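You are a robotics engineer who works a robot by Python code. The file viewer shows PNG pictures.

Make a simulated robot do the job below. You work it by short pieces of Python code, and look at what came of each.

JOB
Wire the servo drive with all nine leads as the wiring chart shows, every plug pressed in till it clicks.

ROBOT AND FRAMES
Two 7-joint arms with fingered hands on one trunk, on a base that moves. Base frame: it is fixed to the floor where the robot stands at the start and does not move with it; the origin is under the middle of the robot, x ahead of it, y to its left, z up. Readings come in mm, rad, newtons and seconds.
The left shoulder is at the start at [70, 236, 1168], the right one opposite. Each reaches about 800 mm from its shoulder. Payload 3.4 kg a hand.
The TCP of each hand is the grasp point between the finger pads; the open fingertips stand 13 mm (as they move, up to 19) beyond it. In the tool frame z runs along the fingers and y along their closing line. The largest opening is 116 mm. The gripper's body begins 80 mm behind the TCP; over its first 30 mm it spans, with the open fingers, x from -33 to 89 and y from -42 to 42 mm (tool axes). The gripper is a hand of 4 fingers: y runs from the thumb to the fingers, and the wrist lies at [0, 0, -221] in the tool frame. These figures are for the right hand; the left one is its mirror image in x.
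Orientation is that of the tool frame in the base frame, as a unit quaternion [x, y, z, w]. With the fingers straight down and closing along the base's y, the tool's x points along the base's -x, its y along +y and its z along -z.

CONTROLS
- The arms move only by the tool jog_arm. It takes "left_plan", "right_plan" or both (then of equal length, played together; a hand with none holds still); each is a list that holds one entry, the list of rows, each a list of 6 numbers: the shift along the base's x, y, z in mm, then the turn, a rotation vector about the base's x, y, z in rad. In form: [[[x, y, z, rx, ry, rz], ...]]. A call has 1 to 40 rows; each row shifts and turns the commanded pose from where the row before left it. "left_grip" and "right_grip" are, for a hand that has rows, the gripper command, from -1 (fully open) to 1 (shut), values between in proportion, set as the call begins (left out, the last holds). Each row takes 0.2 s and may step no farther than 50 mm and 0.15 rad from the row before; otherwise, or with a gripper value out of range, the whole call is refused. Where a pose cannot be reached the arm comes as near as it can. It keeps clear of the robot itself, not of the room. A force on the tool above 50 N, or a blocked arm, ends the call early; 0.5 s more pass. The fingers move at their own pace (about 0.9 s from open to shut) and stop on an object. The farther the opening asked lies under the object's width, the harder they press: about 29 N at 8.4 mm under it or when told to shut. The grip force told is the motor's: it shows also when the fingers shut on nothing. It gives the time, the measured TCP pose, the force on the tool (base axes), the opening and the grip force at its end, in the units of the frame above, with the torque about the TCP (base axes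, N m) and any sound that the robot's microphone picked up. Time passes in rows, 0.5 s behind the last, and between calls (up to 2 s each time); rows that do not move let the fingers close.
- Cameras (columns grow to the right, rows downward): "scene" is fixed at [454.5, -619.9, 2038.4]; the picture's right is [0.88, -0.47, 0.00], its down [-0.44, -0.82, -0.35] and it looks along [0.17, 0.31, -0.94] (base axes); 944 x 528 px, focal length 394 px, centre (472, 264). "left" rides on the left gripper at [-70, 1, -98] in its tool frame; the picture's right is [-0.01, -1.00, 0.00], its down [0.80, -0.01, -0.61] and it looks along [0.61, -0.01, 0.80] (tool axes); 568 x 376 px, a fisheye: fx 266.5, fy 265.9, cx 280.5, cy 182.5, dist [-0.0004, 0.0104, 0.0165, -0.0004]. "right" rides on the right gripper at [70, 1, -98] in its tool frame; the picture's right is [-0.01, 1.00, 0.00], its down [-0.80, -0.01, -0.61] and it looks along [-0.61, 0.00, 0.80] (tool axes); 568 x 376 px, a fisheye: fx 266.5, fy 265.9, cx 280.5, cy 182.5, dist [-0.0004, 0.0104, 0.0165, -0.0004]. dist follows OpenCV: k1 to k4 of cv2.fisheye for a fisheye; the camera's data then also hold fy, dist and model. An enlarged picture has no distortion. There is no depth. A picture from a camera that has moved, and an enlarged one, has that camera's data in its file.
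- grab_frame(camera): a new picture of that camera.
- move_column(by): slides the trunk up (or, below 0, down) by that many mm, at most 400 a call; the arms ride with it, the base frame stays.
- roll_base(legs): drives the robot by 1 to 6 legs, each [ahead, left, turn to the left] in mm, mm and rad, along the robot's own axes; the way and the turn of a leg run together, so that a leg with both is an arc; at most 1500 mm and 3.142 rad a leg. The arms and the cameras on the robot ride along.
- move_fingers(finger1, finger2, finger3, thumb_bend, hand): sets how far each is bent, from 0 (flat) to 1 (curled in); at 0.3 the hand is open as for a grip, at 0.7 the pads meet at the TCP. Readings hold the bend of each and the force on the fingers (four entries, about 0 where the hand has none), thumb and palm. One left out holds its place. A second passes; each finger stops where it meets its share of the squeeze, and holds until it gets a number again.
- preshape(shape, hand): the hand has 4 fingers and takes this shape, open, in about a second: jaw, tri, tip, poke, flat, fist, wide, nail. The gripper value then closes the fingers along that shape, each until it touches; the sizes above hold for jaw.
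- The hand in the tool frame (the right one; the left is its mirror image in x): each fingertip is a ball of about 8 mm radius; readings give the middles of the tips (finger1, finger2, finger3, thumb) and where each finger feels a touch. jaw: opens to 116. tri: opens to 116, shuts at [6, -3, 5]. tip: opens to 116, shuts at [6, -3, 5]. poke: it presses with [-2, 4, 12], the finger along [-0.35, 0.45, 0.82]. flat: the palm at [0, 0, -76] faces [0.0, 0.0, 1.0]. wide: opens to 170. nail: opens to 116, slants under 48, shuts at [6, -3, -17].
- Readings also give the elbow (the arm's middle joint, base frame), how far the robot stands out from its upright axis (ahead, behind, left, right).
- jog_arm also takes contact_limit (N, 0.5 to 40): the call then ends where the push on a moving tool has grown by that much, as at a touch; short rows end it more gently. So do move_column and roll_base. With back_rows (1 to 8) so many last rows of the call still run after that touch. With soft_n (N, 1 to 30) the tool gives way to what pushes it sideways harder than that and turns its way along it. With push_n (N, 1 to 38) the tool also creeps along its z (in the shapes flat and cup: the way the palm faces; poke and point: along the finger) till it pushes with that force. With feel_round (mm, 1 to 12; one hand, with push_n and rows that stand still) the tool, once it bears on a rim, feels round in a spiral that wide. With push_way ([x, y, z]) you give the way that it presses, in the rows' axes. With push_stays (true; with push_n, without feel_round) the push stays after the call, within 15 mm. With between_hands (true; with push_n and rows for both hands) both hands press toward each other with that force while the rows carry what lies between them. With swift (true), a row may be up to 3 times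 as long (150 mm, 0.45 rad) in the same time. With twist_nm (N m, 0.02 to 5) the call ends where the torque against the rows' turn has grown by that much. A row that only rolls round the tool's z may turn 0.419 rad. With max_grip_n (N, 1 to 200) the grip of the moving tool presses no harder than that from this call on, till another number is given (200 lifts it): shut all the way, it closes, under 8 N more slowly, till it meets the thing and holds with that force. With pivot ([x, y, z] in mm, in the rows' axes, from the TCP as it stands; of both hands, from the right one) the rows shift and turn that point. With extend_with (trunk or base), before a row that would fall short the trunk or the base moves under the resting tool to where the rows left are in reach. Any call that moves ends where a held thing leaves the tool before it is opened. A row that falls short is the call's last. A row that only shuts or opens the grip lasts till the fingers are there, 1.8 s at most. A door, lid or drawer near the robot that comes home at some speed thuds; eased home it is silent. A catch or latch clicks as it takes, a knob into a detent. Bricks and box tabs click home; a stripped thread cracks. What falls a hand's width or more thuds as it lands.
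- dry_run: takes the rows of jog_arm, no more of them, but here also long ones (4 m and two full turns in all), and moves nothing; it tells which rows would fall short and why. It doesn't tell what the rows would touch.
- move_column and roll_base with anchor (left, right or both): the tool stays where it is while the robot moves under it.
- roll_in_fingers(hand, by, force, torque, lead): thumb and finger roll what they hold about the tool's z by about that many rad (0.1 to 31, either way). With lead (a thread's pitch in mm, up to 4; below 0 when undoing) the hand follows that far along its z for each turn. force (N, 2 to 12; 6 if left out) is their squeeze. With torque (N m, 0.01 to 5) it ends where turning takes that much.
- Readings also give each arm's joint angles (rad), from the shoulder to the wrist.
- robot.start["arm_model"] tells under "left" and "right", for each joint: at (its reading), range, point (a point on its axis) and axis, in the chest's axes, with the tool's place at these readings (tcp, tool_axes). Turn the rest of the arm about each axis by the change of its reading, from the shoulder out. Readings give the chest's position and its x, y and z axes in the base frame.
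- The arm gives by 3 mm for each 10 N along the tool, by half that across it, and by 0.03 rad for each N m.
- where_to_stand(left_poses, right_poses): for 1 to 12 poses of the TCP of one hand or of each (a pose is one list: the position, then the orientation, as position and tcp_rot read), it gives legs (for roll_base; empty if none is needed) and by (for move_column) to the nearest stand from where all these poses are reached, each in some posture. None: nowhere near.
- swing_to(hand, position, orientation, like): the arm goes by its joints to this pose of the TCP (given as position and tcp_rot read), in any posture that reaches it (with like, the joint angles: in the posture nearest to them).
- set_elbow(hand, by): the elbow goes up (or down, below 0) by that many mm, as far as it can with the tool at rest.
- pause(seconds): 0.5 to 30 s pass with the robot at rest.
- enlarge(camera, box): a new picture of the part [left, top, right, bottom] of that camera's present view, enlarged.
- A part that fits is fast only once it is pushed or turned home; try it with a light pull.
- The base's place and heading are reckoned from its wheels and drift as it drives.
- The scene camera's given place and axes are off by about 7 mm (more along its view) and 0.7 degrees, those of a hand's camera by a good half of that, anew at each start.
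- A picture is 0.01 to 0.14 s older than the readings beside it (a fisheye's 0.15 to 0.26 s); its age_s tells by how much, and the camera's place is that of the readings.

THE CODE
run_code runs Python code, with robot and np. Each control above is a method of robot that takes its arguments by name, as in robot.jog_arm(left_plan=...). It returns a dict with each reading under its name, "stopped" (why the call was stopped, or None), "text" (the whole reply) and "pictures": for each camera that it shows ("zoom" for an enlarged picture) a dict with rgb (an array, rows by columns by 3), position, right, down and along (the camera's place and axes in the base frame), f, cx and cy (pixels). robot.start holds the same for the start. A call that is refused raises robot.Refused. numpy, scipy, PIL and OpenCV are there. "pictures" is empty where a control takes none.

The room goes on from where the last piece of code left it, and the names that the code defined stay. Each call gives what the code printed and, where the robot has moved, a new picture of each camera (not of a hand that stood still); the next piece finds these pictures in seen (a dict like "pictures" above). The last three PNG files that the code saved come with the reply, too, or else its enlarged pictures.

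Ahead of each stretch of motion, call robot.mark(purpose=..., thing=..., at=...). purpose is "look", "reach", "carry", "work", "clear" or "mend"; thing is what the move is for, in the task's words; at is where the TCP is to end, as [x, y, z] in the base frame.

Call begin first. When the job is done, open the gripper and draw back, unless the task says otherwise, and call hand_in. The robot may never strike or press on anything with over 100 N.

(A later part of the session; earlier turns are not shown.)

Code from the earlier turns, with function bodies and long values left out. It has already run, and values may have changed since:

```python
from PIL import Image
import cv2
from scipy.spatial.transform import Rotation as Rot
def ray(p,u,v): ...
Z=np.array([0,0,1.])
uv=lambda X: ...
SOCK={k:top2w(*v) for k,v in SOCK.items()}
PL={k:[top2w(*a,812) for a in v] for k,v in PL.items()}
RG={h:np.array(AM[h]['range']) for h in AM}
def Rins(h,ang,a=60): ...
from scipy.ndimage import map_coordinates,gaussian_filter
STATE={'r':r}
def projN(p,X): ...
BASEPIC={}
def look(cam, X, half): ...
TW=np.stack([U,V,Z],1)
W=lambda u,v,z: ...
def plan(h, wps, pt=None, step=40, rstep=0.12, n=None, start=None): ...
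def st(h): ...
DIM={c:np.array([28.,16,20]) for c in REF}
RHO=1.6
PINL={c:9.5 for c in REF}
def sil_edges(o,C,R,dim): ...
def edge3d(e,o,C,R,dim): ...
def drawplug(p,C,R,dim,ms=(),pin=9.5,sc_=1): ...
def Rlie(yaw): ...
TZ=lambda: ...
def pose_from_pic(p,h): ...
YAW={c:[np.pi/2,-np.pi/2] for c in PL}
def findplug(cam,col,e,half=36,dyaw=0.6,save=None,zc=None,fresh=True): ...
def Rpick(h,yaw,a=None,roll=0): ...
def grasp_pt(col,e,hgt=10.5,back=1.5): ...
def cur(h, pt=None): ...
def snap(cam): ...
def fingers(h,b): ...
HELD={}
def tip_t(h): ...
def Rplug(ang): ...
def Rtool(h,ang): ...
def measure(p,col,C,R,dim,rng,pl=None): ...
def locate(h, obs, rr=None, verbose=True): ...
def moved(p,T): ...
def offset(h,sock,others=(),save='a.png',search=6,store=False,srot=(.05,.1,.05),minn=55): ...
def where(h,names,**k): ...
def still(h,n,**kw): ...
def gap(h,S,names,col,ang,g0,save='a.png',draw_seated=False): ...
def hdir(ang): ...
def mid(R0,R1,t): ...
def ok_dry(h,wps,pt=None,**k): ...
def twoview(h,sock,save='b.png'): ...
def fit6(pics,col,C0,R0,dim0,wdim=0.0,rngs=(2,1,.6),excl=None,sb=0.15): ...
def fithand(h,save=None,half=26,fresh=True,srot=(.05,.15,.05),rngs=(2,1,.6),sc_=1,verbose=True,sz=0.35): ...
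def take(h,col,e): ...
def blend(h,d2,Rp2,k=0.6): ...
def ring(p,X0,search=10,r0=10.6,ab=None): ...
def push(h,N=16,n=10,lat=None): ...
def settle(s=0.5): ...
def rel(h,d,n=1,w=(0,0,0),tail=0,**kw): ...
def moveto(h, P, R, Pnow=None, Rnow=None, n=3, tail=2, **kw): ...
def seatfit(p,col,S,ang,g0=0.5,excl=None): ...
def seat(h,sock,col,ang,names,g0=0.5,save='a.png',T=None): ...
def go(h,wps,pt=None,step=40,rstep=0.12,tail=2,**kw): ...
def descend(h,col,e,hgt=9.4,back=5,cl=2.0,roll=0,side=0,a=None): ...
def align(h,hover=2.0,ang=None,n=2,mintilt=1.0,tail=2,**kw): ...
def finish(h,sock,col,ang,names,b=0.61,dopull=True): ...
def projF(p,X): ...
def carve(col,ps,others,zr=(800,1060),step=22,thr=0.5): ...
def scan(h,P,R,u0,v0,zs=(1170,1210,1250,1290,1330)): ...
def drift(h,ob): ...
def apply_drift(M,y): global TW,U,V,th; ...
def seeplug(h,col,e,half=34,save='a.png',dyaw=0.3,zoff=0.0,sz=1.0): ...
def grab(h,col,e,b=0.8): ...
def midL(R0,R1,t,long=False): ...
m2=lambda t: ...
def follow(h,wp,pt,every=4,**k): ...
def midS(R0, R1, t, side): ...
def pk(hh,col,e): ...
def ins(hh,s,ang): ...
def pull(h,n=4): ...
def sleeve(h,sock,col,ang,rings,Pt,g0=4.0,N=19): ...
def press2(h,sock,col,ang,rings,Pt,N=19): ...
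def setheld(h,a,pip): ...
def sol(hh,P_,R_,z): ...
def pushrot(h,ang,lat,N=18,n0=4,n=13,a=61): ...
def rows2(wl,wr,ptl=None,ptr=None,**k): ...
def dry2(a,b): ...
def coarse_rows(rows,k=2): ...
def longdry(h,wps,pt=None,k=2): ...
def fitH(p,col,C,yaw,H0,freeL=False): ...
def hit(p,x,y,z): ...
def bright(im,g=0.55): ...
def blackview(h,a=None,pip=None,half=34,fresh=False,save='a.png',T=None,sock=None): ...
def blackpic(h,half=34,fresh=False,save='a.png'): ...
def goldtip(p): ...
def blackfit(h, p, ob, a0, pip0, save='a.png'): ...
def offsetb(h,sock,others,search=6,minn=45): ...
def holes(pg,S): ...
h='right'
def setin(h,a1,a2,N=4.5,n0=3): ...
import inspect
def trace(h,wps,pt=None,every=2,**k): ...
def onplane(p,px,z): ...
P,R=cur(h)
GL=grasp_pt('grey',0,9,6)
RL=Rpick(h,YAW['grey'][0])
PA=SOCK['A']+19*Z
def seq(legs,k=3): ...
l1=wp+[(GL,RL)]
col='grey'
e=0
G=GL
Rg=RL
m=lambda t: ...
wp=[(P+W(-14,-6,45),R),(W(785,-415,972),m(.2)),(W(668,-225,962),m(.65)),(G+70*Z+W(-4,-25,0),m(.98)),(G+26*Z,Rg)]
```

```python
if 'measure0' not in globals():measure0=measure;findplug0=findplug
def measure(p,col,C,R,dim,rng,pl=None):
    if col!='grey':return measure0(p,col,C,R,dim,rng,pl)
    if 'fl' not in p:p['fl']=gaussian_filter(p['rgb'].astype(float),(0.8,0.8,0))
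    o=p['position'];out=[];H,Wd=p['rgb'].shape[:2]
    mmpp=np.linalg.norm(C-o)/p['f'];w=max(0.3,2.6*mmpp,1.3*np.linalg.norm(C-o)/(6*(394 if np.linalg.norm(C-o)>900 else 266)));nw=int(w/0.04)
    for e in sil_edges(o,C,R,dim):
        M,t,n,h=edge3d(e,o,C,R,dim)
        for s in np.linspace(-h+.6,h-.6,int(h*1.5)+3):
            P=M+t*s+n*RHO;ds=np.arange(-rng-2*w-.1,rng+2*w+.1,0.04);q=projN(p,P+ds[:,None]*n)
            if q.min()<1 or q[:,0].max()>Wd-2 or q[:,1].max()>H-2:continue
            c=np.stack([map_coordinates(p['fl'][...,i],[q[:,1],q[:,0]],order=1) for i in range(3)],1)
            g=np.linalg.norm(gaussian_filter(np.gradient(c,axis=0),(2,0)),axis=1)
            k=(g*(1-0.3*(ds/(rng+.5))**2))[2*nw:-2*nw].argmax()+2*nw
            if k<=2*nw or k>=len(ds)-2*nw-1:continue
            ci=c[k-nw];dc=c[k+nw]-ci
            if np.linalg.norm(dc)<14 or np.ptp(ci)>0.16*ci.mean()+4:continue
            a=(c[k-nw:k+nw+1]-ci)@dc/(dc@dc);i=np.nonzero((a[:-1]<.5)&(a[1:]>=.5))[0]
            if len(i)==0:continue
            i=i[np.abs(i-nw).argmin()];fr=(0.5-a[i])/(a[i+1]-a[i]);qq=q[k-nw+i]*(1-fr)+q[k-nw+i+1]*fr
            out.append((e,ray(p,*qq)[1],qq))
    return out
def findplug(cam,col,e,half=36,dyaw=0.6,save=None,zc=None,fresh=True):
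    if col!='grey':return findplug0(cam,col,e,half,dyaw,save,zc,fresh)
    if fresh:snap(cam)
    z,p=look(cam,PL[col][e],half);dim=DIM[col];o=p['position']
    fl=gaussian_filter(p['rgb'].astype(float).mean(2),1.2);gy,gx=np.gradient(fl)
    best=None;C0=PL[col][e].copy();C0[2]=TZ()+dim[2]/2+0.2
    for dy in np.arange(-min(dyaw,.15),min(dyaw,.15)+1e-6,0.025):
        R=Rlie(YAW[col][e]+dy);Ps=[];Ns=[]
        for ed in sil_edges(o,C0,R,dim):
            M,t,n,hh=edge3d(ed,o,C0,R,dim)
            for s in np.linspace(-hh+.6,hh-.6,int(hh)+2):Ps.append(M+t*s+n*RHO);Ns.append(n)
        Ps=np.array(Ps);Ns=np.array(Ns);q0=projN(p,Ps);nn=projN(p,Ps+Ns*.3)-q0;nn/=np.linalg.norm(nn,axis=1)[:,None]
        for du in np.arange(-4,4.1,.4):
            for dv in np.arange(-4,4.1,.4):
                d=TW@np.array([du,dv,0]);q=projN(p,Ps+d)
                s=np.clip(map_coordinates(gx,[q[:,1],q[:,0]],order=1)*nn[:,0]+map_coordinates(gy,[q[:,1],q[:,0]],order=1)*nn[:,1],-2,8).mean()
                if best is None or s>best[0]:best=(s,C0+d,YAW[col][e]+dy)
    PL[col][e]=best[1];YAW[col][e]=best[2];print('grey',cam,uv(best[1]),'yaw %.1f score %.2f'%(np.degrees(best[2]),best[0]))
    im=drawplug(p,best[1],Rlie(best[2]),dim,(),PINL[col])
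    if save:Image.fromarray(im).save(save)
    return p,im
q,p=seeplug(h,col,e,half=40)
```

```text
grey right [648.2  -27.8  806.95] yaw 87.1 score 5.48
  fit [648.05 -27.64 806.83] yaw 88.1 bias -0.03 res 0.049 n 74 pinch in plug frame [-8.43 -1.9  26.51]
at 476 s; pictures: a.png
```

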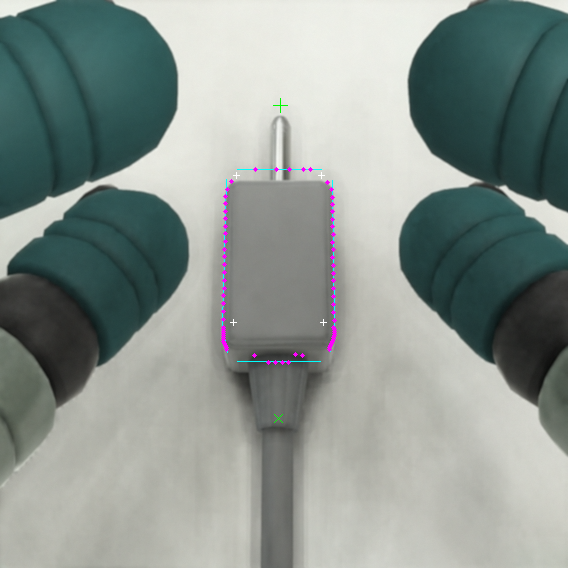

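```python
def findplug(cam,col,e,half=36,dyaw=0.6,save=None,zc=None,fresh=True):
    if col!='grey':return findplug0(cam,col,e,half,dyaw,save,zc,fresh)
    if fresh:snap(cam)
    z,p=look(cam,PL[col][e],half);dim=DIM[col];o=p['position']
    fl=gaussian_filter(p['rgb'].astype(float).mean(2),1.5);gy,gx=np.gradient(fl)
    best=None;C0=PL[col][e].copy();C0[2]=TZ()+dim[2]/2+0.2
    for dy in np.arange(-min(dyaw,.15),min(dyaw,.15)+1e-6,0.025):
        R=Rlie(YAW[col][e]+dy);Ps=[];Ns=[];Ws=[]
        for ed in sil_edges(o,C0,R,dim):
            M,t,n,hh=edge3d(ed,o,C0,R,dim);al=abs(t@R[:,0]);fr=(M-C0)@R[:,0]
            wt=1. if al>.9 else (3. if fr>0 and abs(t[2])<.5 else 0.)
            for s in np.linspace(-hh+.6,hh-.6,int(hh)+2):Ps.append(M+t*s+n*RHO);Ns.append(n);Ws.append(wt)
        Ps=np.array(Ps);Ns=np.array(Ns);Ws=np.array(Ws);q0=projN(p,Ps);nn=projN(p,Ps+Ns*.3)-q0;nn/=np.linalg.norm(nn,axis=1)[:,None]
        for du in np.arange(-4,4.1,.25):
            for dv in np.arange(-4,4.1,.25):
                d=TW@np.array([du,dv,0]);q=projN(p,Ps+d)
                s=(np.clip(map_coordinates(gx,[q[:,1],q[:,0]],order=1)*nn[:,0]+map_coordinates(gy,[q[:,1],q[:,0]],order=1)*nn[:,1],-2,25)*Ws).sum()/Ws.sum()
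                if best is None or s>best[0]:best=(s,C0+d,YAW[col][e]+dy)
    PL[col][e]=best[1];YAW[col][e]=best[2];print('grey',cam,uv(best[1]),'yaw %.1f score %.2f'%(np.degrees(best[2]),best[0]))
    im=drawplug(p,best[1],Rlie(best[2]),dim,(),PINL[col])
    if save:Image.fromarray(im).save(save)
    return p,im
q,p=seeplug(h,col,e,half=40)
print(RG['right'])
```

```text
grey right [648.05 -29.64 806.95] yaw 88.1 score 8.09
  fit [648.03 -28.52 804.74] yaw 88.0 bias -0.02 res 0.126 n 80 pinch in plug frame [-7.55 -1.89 28.6 ]
[[-1.15  2.97]
 [-0.4   2.57]
 [-2.57  2.57]
 [ 0.03  2.51]
 [-2.86  2.86]
 [-2.01  2.01]
 [-3.    3.  ]]
at 476 s; pictures: a.png
```

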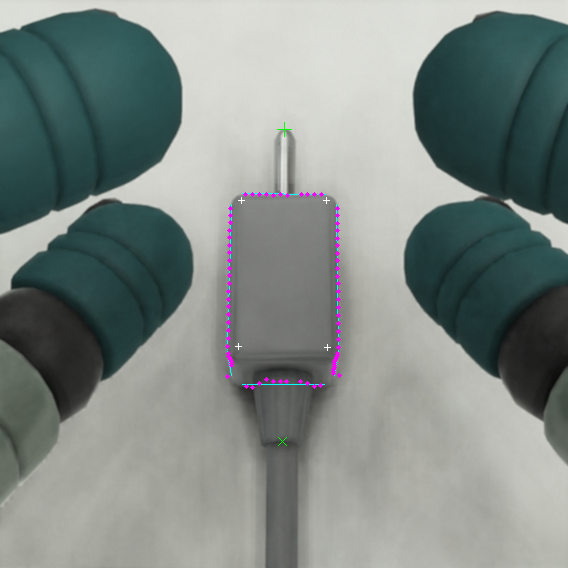

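```python
measure1=measure
def measure(p,col,C,R,dim,rng,pl=None):
    ms=measure1(p,col,C,R,dim,rng,pl)
    if col!='grey':return ms
    o=p['position'];out=[]
    for m_ in ms:
        M,t,n,hh=edge3d(m_[0],o,C,R,dim)
        if abs(t@R[:,0])>.9 or (M-C)@R[:,0]>0:out.append(m_)
    return out
PL[col][e]=W(648.05,-29.6,806.85)
q,p=seeplug(h,col,e,half=40,sz=0.3)
r=descend(h,col,e,hgt=9.8,back=5.5)
q,p=seeplug(h,col,e,half=30,dyaw=0.1,sz=0.3)
```

```text
grey right [648.05 -29.6  806.95] yaw 88.0 score 8.33
  fit [648.03 -29.6  806.93] yaw 88.3 bias -0.03 res 0.035 n 50 pinch in plug frame [-6.48 -1.81 26.4 ]
t 477.3 right pinch uv [645.95 -35.2  809.62] z [ 0.02  0.87 -0.5 ] y [ 1.   -0.03 -0.  ] F [ 0.02  0.32 -0.2 ] q [ 0.5   1.2  -1.61  1.86  2.71 -0.46 -0.76] elbow [ 531.79 -386.35 1171.5 ] chest 1282.3
[0.1, 0.0, 0.0, 0.0, 0.0, 0.0] None
grey right [646.78 -28.85 806.95] yaw 88.3 score 6.10
  fit [646.82 -28.73 806.94] yaw 87.7 bias -0.01 res 0.054 n 45 pinch in plug frame [-7.98 -0.91  2.3 ]
at 477 s; pictures: scene, right, a.png
```

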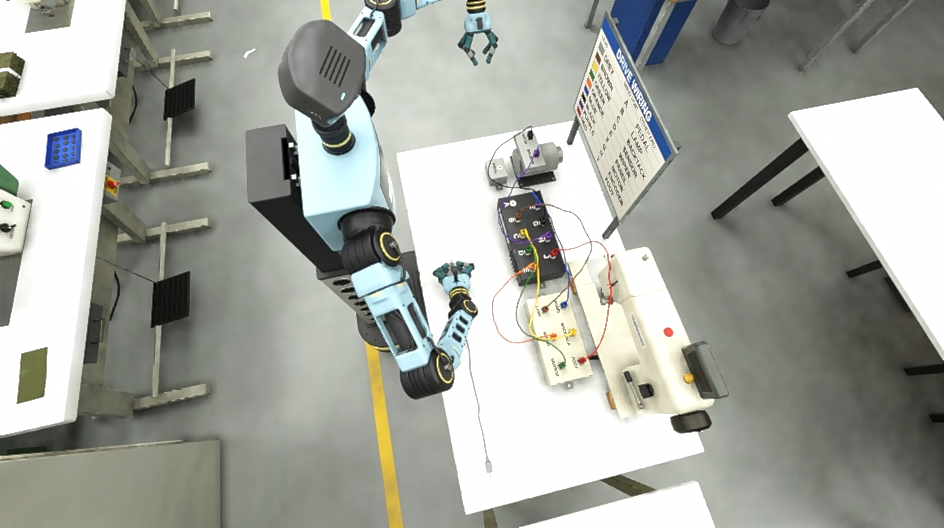

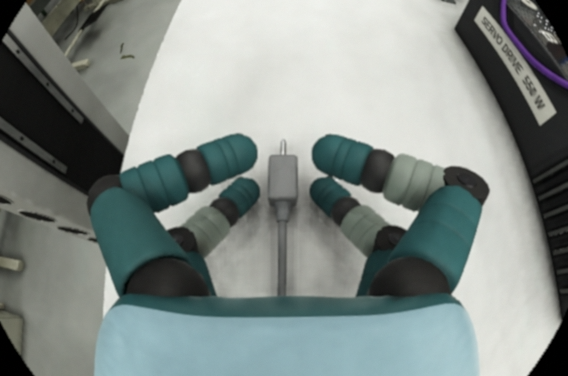

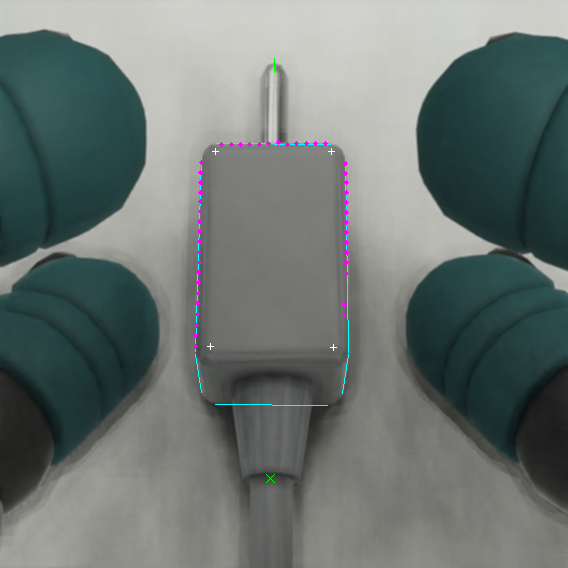

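```python
rel(h,Rlie(YAW[col][e])@np.array([3.2,0.9,0]),1,tail=1);print(STATE['r'][h+'_finger forces'])
q,p=seeplug(h,col,e,half=30,dyaw=0.1,sz=0.3)
if abs(q[1])<1.2 and 0.8<q[2]<2.9 and -7<q[0]<-3.5:
    grab(h,col,e);print(HELD[h]['pip'])
```

```text
[0.0, 0.0, 0.0, 0.0, 0.1, 0.0]
grey right [645.82 -24.73 806.95] yaw 87.7 score 6.34
  fit [645.66 -24.7  806.98] yaw 87.6 bias 0.03 res 0.068 n 45 pinch in plug frame [-7.03 -0.35  3.26]
at 478 s; pictures: scene, right, a.png
```

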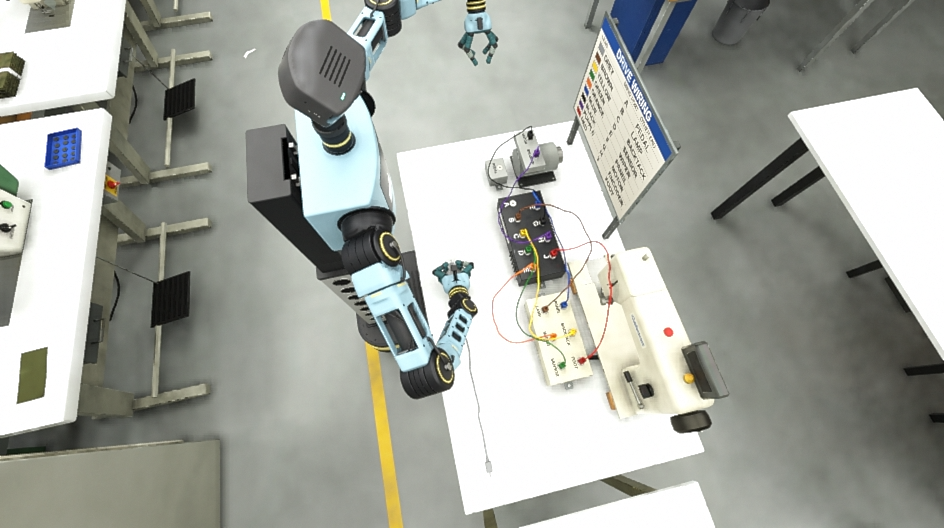

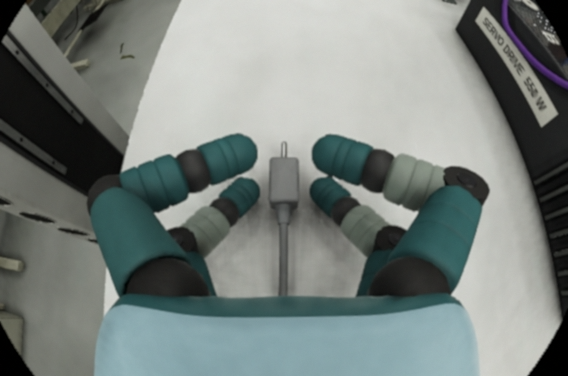

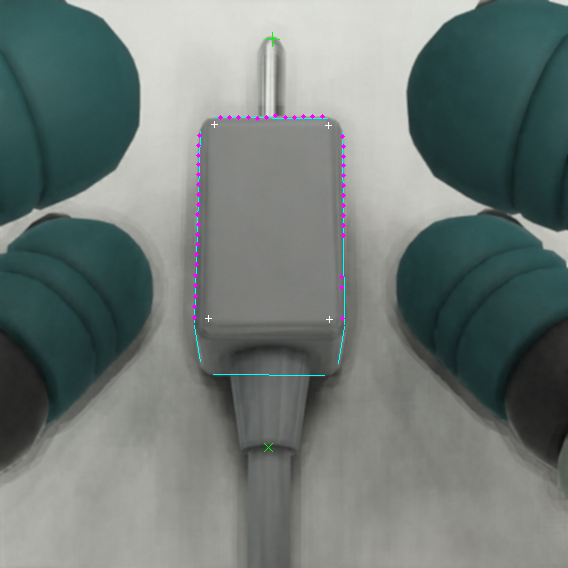

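```python
qs=[]
for i in range(3):
    q,p=seeplug(h,col,e,half=30,dyaw=0.05,sz=4);qs.append(q)
print(np.mean(qs,0))
```

```text
grey right [645.66 -24.7  806.95] yaw 87.6 score 6.84
  fit [645.61 -24.89 807.42] yaw 87.3 bias -0.01 res 0.077 n 49 pinch in plug frame [-6.84 -0.43  2.81]
grey right [645.61 -24.64 806.95] yaw 87.3 score 5.96
  fit [645.69 -25.36 808.22] yaw 87.7 bias 0.00 res 0.043 n 48 pinch in plug frame [-6.38 -0.28  2.02]
grey right [645.69 -24.61 806.95] yaw 87.7 score 7.26
  fit [645.67 -25.18 807.94] yaw 87.7 bias 0.00 res 0.043 n 48 pinch in plug frame [-6.55 -0.31  2.3 ]
[-6.59 -0.34  2.38]
at 478 s; pictures: a.png
```

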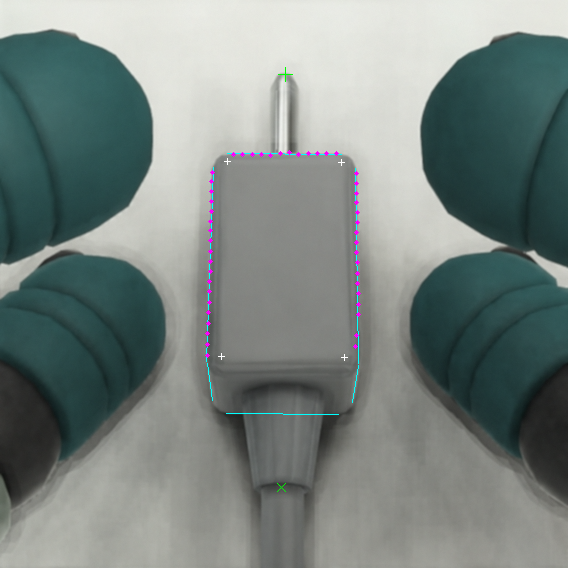

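```python
grab(h,col,e);print(HELD[h]['pip'])
S=SOCK['A'];tp=tip_t(h);P,R=cur(h,tp);R00=R
for ANG in (175,190,205):
    Rt=Rtool(h,ANG);m=lambda t:mid(R00,Rt,t)
    wp=[(P+W(0,0,35),R),(W(660,95,880),m(.1)),(W(760,150,930),m(.45)),(W(850,138,955),m(.88)),(S+50*Z+W(-2,0,0),Rt),(S+8*Z,Rt)]
    print(ANG,ok_dry(h,wp,tp,step=36))
trace(h,wp,tp,step=36)
snap('scene');z,p=look('scene',W(880,190,880),130);Image.fromarray(z['rgb']).save('a.png')
```

```text
t 478.7 None ff [0.0, 8.8, 8.9, 0.0, 0.1, 0.0] tips [[-18.9, 12.6, 3.4], [-18.8, -14.1, 2.7]] touch [None, [-19.1, 7.1, 2.6], [-19.2, -9.3, 3.7], None] grip 8.6 F [ 0.25  0.22 -0.04]
grey right [646.17 -27.68 806.95] yaw 89.1 score 5.00
  fit [646.09 -27.88 807.67] yaw 88.9 bias -0.10 res 0.156 n 47 pinch in plug frame [-3.95  0.13  2.56]
in hand grey shift [-0.2   0.13  0.04] turn deg [-1.02 -0.05 -0.64] bias 0.05 res 0.015 n 28 | pinch in plug [-5.62  0.77  3.16] a 60.0
[-5.62  0.77  3.16]
22 rows: every row is in reach
175 True
24 rows: every row is in reach
190 True
25 rows: every row is in reach
205 True
0 pinch [646. -32. 827.] cam [646. -77. 955.] wrist [ 641. -218.  955.] dsh 379
2 pinch [651.  -1. 866.] cam [646. -41. 996.] wrist [ 649. -182. 1002.] dsh 337
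4 pinch [666.  68. 889.] cam [ 650.   37. 1020.] wrist [ 668. -103. 1038.] dsh 320
6 pinch [692.  94. 910.] cam [ 661.   72. 1040.] wrist [ 695.  -61. 1075.] dsh 320
8 pinch [726. 114. 928.] cam [ 679.   99. 1055.] wrist [ 726.  -23. 1109.] dsh 335
10 pinch [760. 126. 944.] cam [ 696.  115. 1064.] wrist [ 752.    7. 1137.] dsh 354
12 pinch [784. 130. 956.] cam [ 705.  120. 1067.] wrist [ 763.   29. 1158.] dsh 365
14 pinch [803. 133. 968.] cam [ 710.  120. 1066.] wrist [ 766.   47. 1174.] dsh 371
16 pinch [820. 134. 977.] cam [ 716.  115. 1063.] wrist [ 764.   62. 1185.] dsh 375
18 pinch [837. 134. 983.] cam [ 725.  107. 1055.] wrist [ 761.   73. 1188.] dsh 377
20 pinch [859. 132. 984.] cam [ 742.   94. 1042.] wrist [ 762.   78. 1182.] dsh 383
22 pinch [887. 126. 950.] cam [769.  75. 995.] wrist [ 769.   74. 1137.] dsh 401
24 pinch [889. 126. 908.] cam [771.  75. 953.] wrist [ 771.   74. 1095.] dsh 419
at 479 s; pictures: scene, b.png, a.png
```

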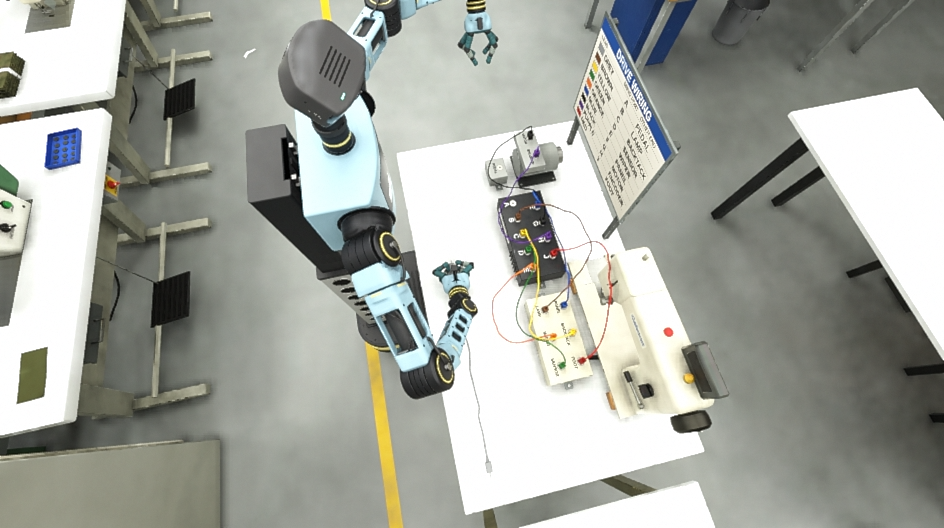

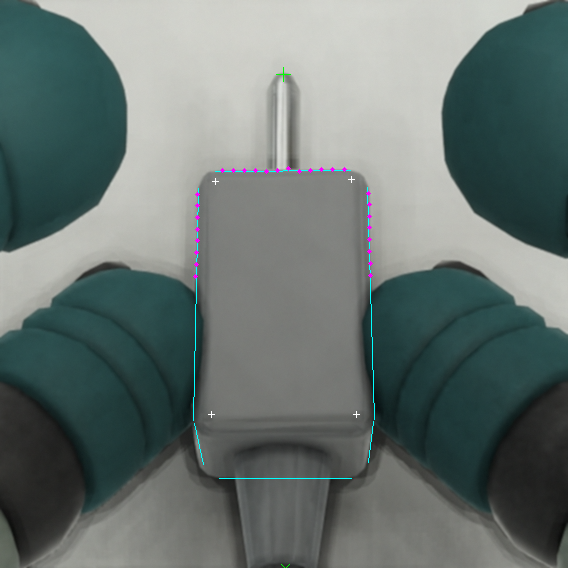

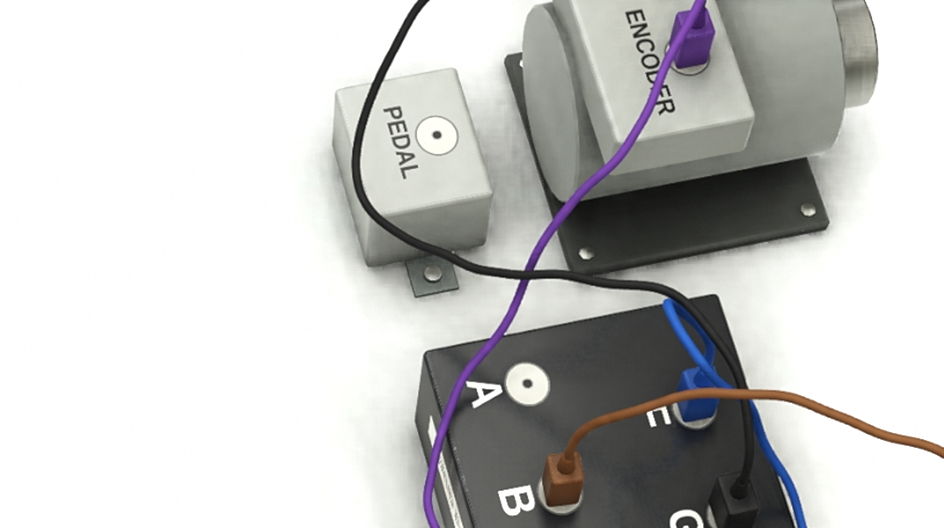

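```python
ANG=190;Rt=Rtool(h,ANG);m=lambda t:mid(R00,Rt,t)
wp=[(P+W(0,4,35),R),(W(652,115,880),m(.1)),(W(740,175,925),m(.42)),(W(845,145,952),m(.88)),(S+50*Z+W(-1,0,0),Rt),(S+8*Z,Rt)]
if ok_dry(h,wp,tp,step=36):
    robot.mark(purpose='carry',thing='grey plug to port A',at=list(S+40*Z))
    go(h,wp,tp,step=36,tail=3);st(h)
    d=offset(h,'A',[],minn=40,srot=(.05,.15,.05))
```

```text
24 rows: every row is in reach
t 484.3 right pinch uv [888.01 127.69 906.56] z [ 0.49  0.08 -0.87] y [-0.16  0.99 -0.  ] F [ 0.45  0.54 -0.87] q [ 1.55  0.11 -2.15  1.7   0.85 -1.04  0.24] elbow [ 744.36 -150.02 1262.  ] chest 1280.8
right A d(uv) [-3.31  0.08] r 10.04 11.05 n 86 sd 0.03
locate: pose off by [ 2.54 -0.2   0.49] [-0.   -0.05 -0.01] sd [0.38 0.11 0.25] ring r [np.float64(10.596)] res [0.0]
in hand grey shift [-0.15  0.16  0.05] turn deg [  1.72 -10.16  -0.66] bias 0.21 res 0.042 n 22 | pinch in plug [-5.48  0.61  3.09] a 49.8
OFFSET tip-A uv [-3.31 -0.51  6.37] tilt deg [-10.24  -0.83] plug z dir -171.7
at 484 s; pictures: scene, right, a.png
```

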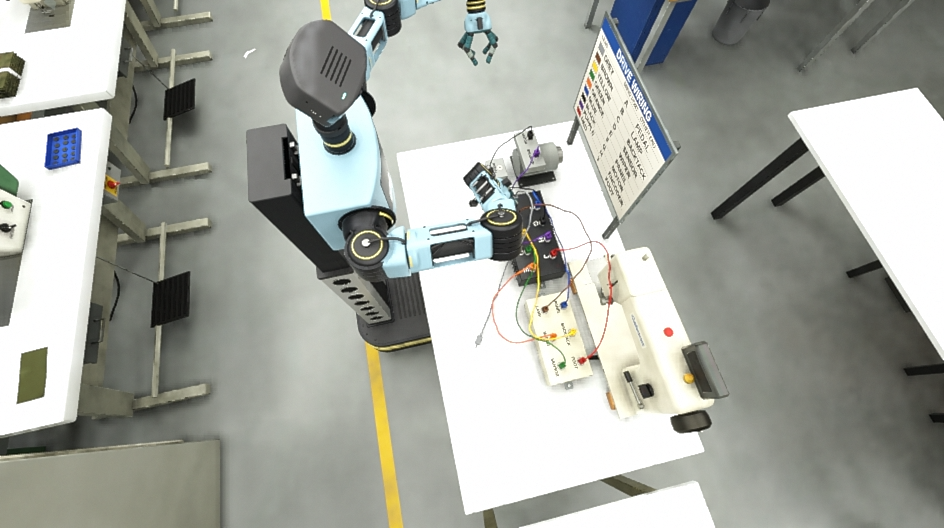

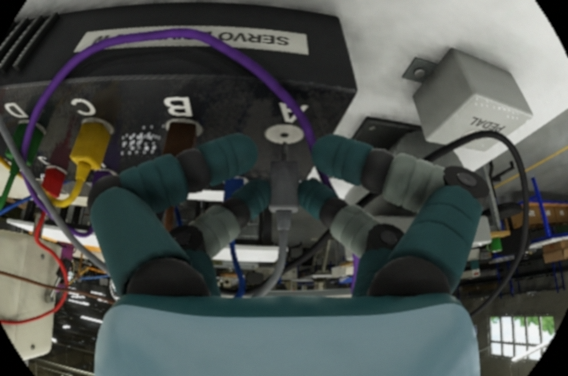

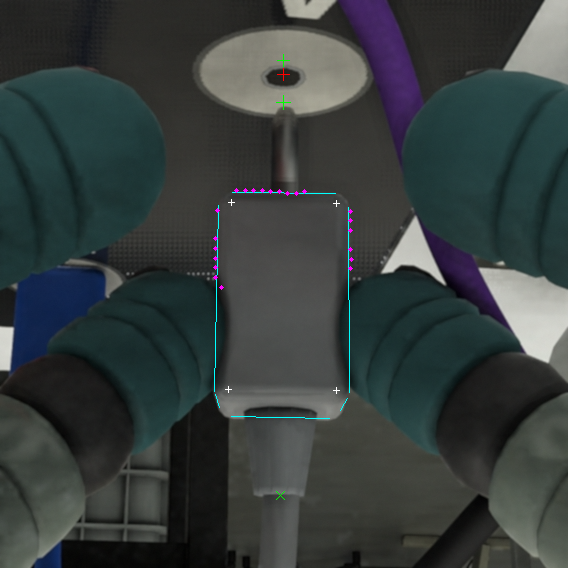

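```python
H=HELD[h];p=H['p']
acc=[]
for i in range(4):
    snap(h);Xp,Rp_=pose_from_pic(BASEPIC[h],h)
    z,pz=look(h,Xp+Rp_@(H['C']+H['R'][:,0]*2),27);acc.append(z['rgb'].astype(float));
print([a.shape for a in acc])
im=acc[-1]
g=np.clip((im-35)/(120-35),0,1)*255
g=cv2.resize(g.astype(np.uint8),None,fx=1.6,fy=1.6,interpolation=cv2.INTER_CUBIC)
Image.fromarray(g).save('a.png')
pz2=dict(pz);pz2['rgb']=(np.clip((im-35)/(120-35),0,1)*255).astype(np.uint8)
Image.fromarray(drawplug(pz2,Xp+Rp_@H['C'],Rp_@H['R'],DIM[col],(),14.2,sc_=1.6)).save('b.png')
```

```text
[(568, 568, 3), (568, 568, 3), (568, 568, 3), (568, 568, 3)]
at 484 s; pictures: a.png, b.png
```

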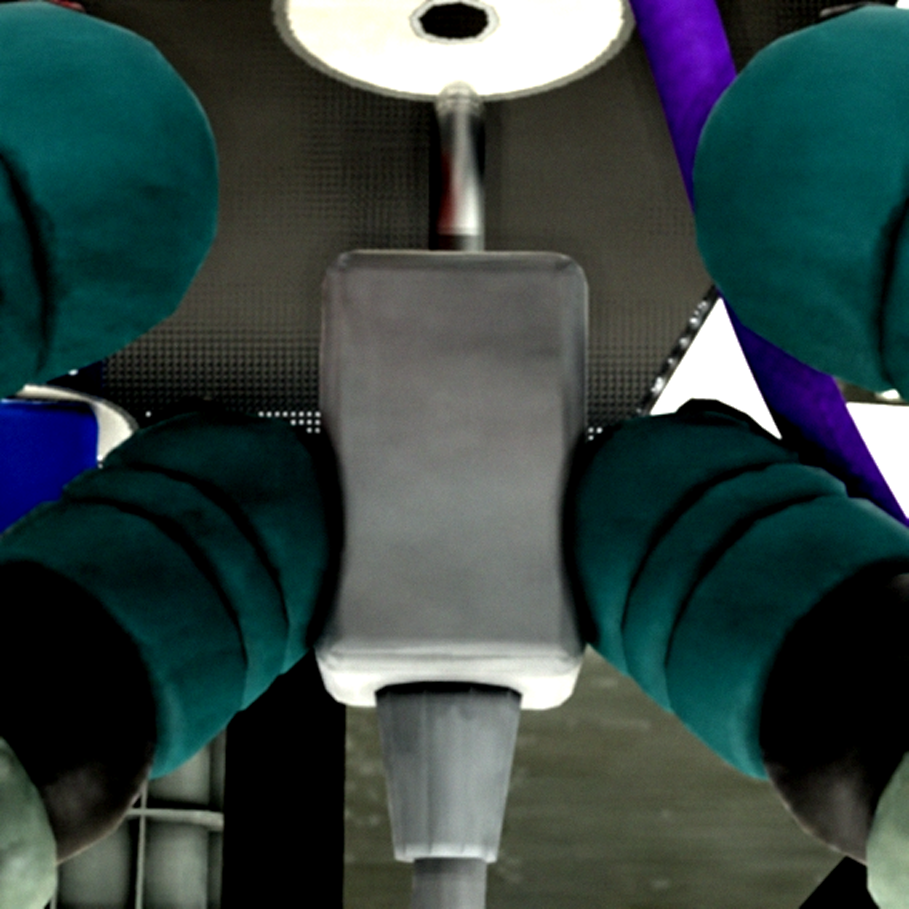

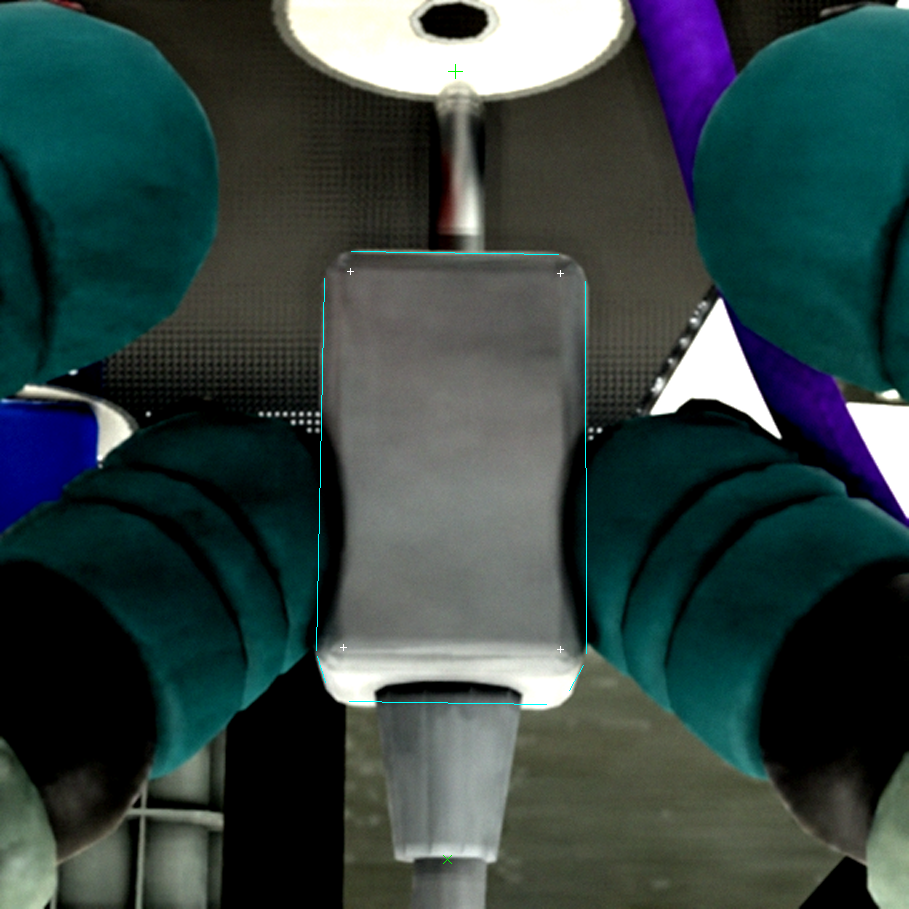

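```python
src=inspect.getsource(measure1).replace('def measure(','def measure1(').replace('np.linalg.norm(dc)<14','np.linalg.norm(dc)<8')
exec(src)
def measure(p,col,C,R,dim,rng,pl=None):
    ms=measure1(p,col,C,R,dim,rng,pl)
    if col!='grey' or C[2]>830:return ms
    o=p['position'];out=[]
    for m_ in ms:
        M,t,n,hh=edge3d(m_[0],o,C,R,dim)
        if abs(t@R[:,0])>.9 or (M-C)@R[:,0]>0:out.append(m_)
    return out
def showheld(save='b.png',lo=35,hi=120):
    H=HELD[h];Xp,Rp_=pose_from_pic(BASEPIC[h],h)
    z,pz=look(h,Xp+Rp_@(H['C']+H['R'][:,0]*2),27);pz2=dict(pz);pz2['rgb']=(np.clip((pz['rgb']-float(lo))/(hi-lo),0,1)*255).astype(np.uint8)
    ms=measure(pz,H['col'],Xp+Rp_@H['C'],Rp_@H['R'],DIM[col],0.6)
    Image.fromarray(drawplug(pz2,Xp+Rp_@H['C'],Rp_@H['R'],DIM[col],ms,14.2,sc_=1.6)).save(save)
setheld(h,52,[-5.6,0.7,3.0])
fithand(h,fresh=True,srot=(.05,.15,.05),rngs=(0.8,0.6,0.5))
showheld()
```

```text
in hand grey shift [-0.17  0.08  0.04] turn deg [-0.06 -1.79 -1.18] bias 0.19 res 0.030 n 35 | pinch in plug [-5.43  0.62  2.95] a 50.2
at 484 s; pictures: b.png
```

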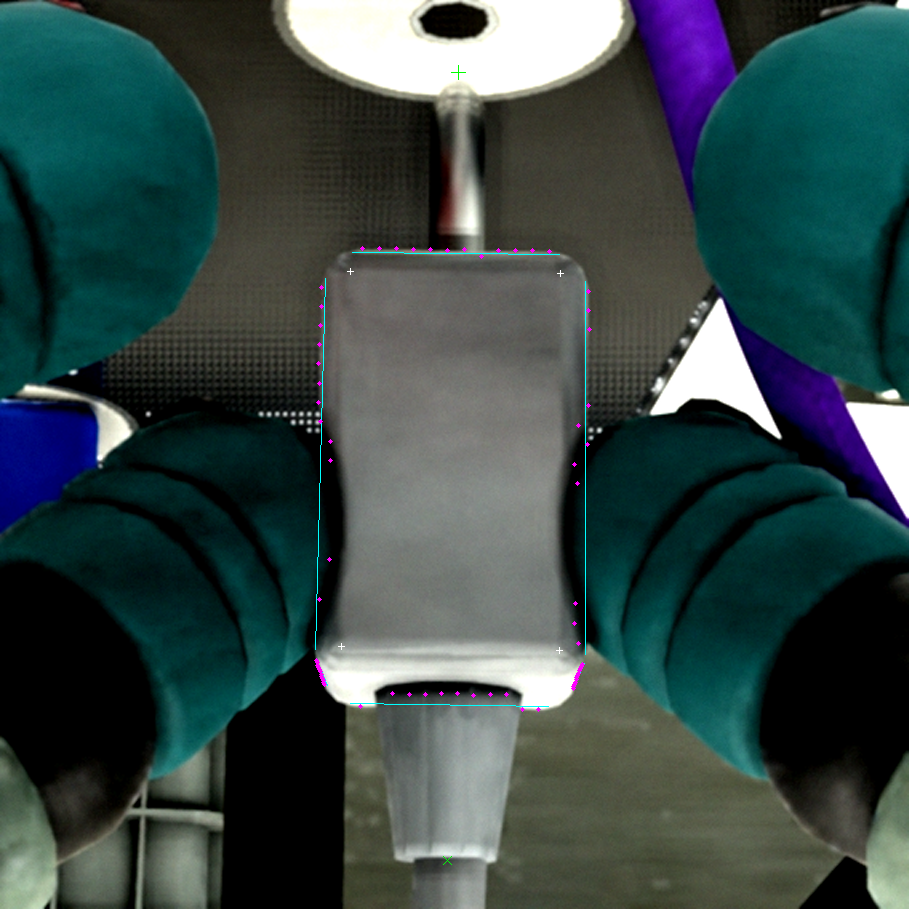

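```python
snap('left');z,p=look('left',SOCK['A']+14*Z,30)
print(uv(p['position']),z['rgb'].shape,p['f'])
g=np.clip(z['rgb']/255.,0,1)**0.7*255
Image.fromarray(cv2.resize(g.astype(np.uint8),None,fx=1.5,fy=1.5,interpolation=cv2.INTER_CUBIC)).save('a.png')
print(projN(p,SOCK['A'])*1.5,projN(p,SOCK['A']+W(1,0,0))*1.5,projN(p,SOCK['A']+W(0,0,1))*1.5)
```

```text
[ 883.56  685.47 1101.8 ] (568, 568, 3) 2118.9
[430.52 352.5 ] [435.77 352.51] [430.54 357.35]
at 484 s; pictures: a.png
```

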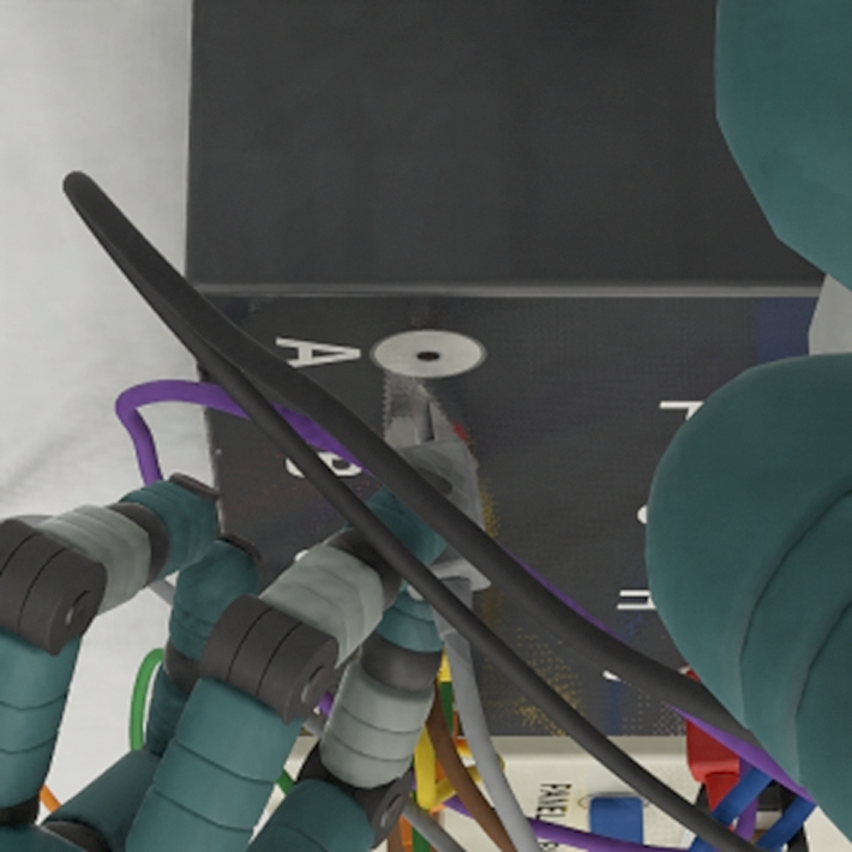

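```python
robot.mark(purpose='work',thing='set the grey plug into port A',at=list(S+30*Z))
s=setin(h,[2.5,0.3],[-4.2,-0.6],n0=4)
z,p=look(h,S+14*Z,34);Image.fromarray(z['rgb']).save('b.png')
snap('left');z,p=look('left',SOCK['A']+14*Z,30)
g=np.clip(z['rgb']/255.,0,1)**0.7*255
Image.fromarray(cv2.resize(g.astype(np.uint8),None,fx=1.5,fy=1.5,interpolation=cv2.INTER_CUBIC)).save('a.png')
```

```text
t 486.7 right pinch uv [887.73 126.84 895.85] z [ 0.49  0.07 -0.87] y [-0.15  0.99 -0.  ] F [ 0.88 -0.12  2.8 ] q [ 1.53  0.1  -2.16  1.69  0.82 -1.03  0.25] elbow [ 744.39 -144.82 1251.6 ] chest 1280.8
sunk 10.7 [ 1.36 -0.04  3.1 ]
at 487 s; pictures: scene, right, b.png, a.png
```

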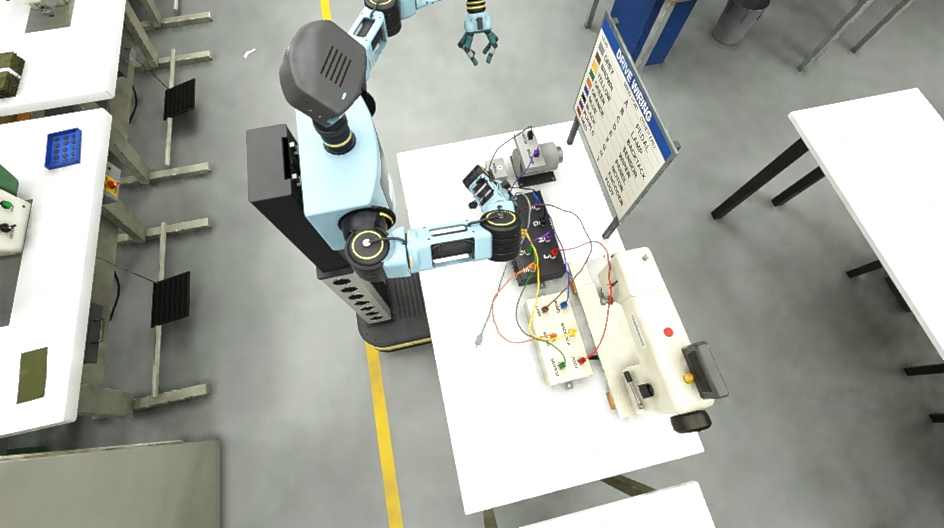

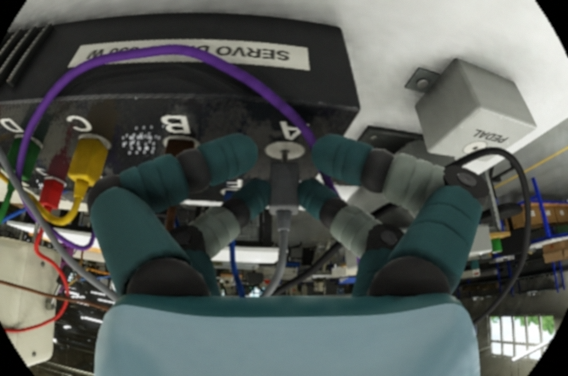

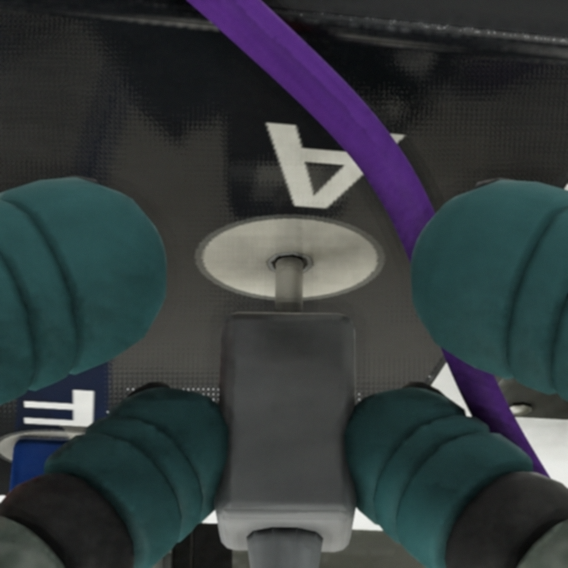

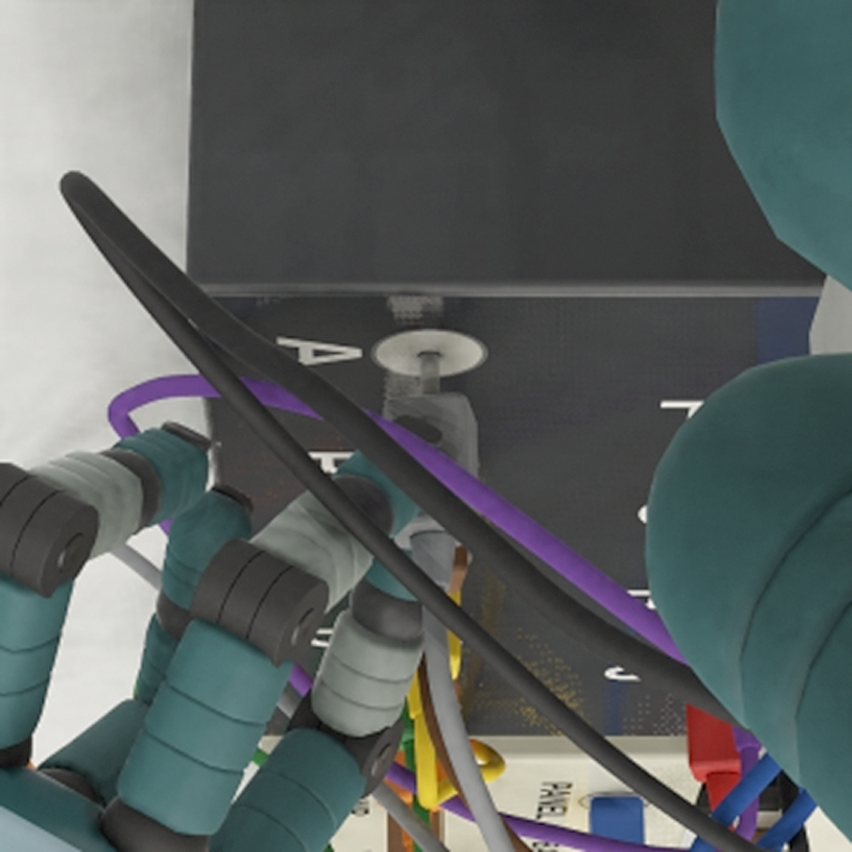

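```python
robot.mark(purpose='work',thing='press the grey plug home in A',at=list(S+22*Z))
ok=push(h,19,9);print('snap',ok)
if ok:
    try: finish(h,'A','grey',ANG,['A'])
    except Exception as ex: print('fit failed',ex)
z,p=look(h,S+14*Z,34);Image.fromarray((np.clip(z['rgb']/255.,0,1)**0.7*255).astype(np.uint8)).save('b.png')
snap('left');z,p=look('left',SOCK['A']+14*Z,30)
g=np.clip(z['rgb']/255.,0,1)**0.7*255
Image.fromarray(cv2.resize(g.astype(np.uint8),None,fx=1.5,fy=1.5,interpolation=cv2.INTER_CUBIC)).save('c.png')
```

```text
!! None ['heard: snap']
t 489.0 right pinch uv [888.39 126.3  879.35] z [ 0.49  0.07 -0.87] y [-0.15  0.99 -0.  ] F [0.12 0.01 5.79] q [ 1.49  0.09 -2.17  1.64  0.79 -1.02  0.26] elbow [ 742.62 -144.07 1241.9 ] chest 1280.5
[0.0, 7.7, 7.8, 0.1, 2.2, 0.0] [[-19.6, 10.3, 1.1], [-19.4, -10.1, 2.1]] F end [ 0.71 -1.46  4.7 ]
snap True
pull: from 4.7 N, rose 0.5 mean [1.74, 0.94, 0.6] [0.1, 8.1, 6.9, 0.0, 0.0, 0.0]
t 491.4 None ff [0.0, 0.3, 0.6, 0.0, 0.0, 0.0] tips [[-18.8, 20.3, 3.6], [-19.1, -20.3, 4.0]] touch [None, [-13.9, 22.2, 12.7], [-13.9, -23.4, 13.0], None] grip 0.1 F [ 0.19  0.3  -0.04]
right A d(uv) [-3.64  0.25] r 10.05 11.06 n 63 sd 0.03
locate: pose off by [ 2.67 -0.43  0.42] [-0.   -0.01 -0.01] sd [0.95 0.18 0.45] ring r [np.float64(10.621)] res [0.01]
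pinch rel socket [-2.28 -1.54 10.45]
grey seat gap 2.05 lateral [-0.01  0.07] tilt [28.09  5.31] dir -170 bias -0.28 res 0.139 n 71
at 491 s; pictures: scene, right, a.png, b.png, c.png
```

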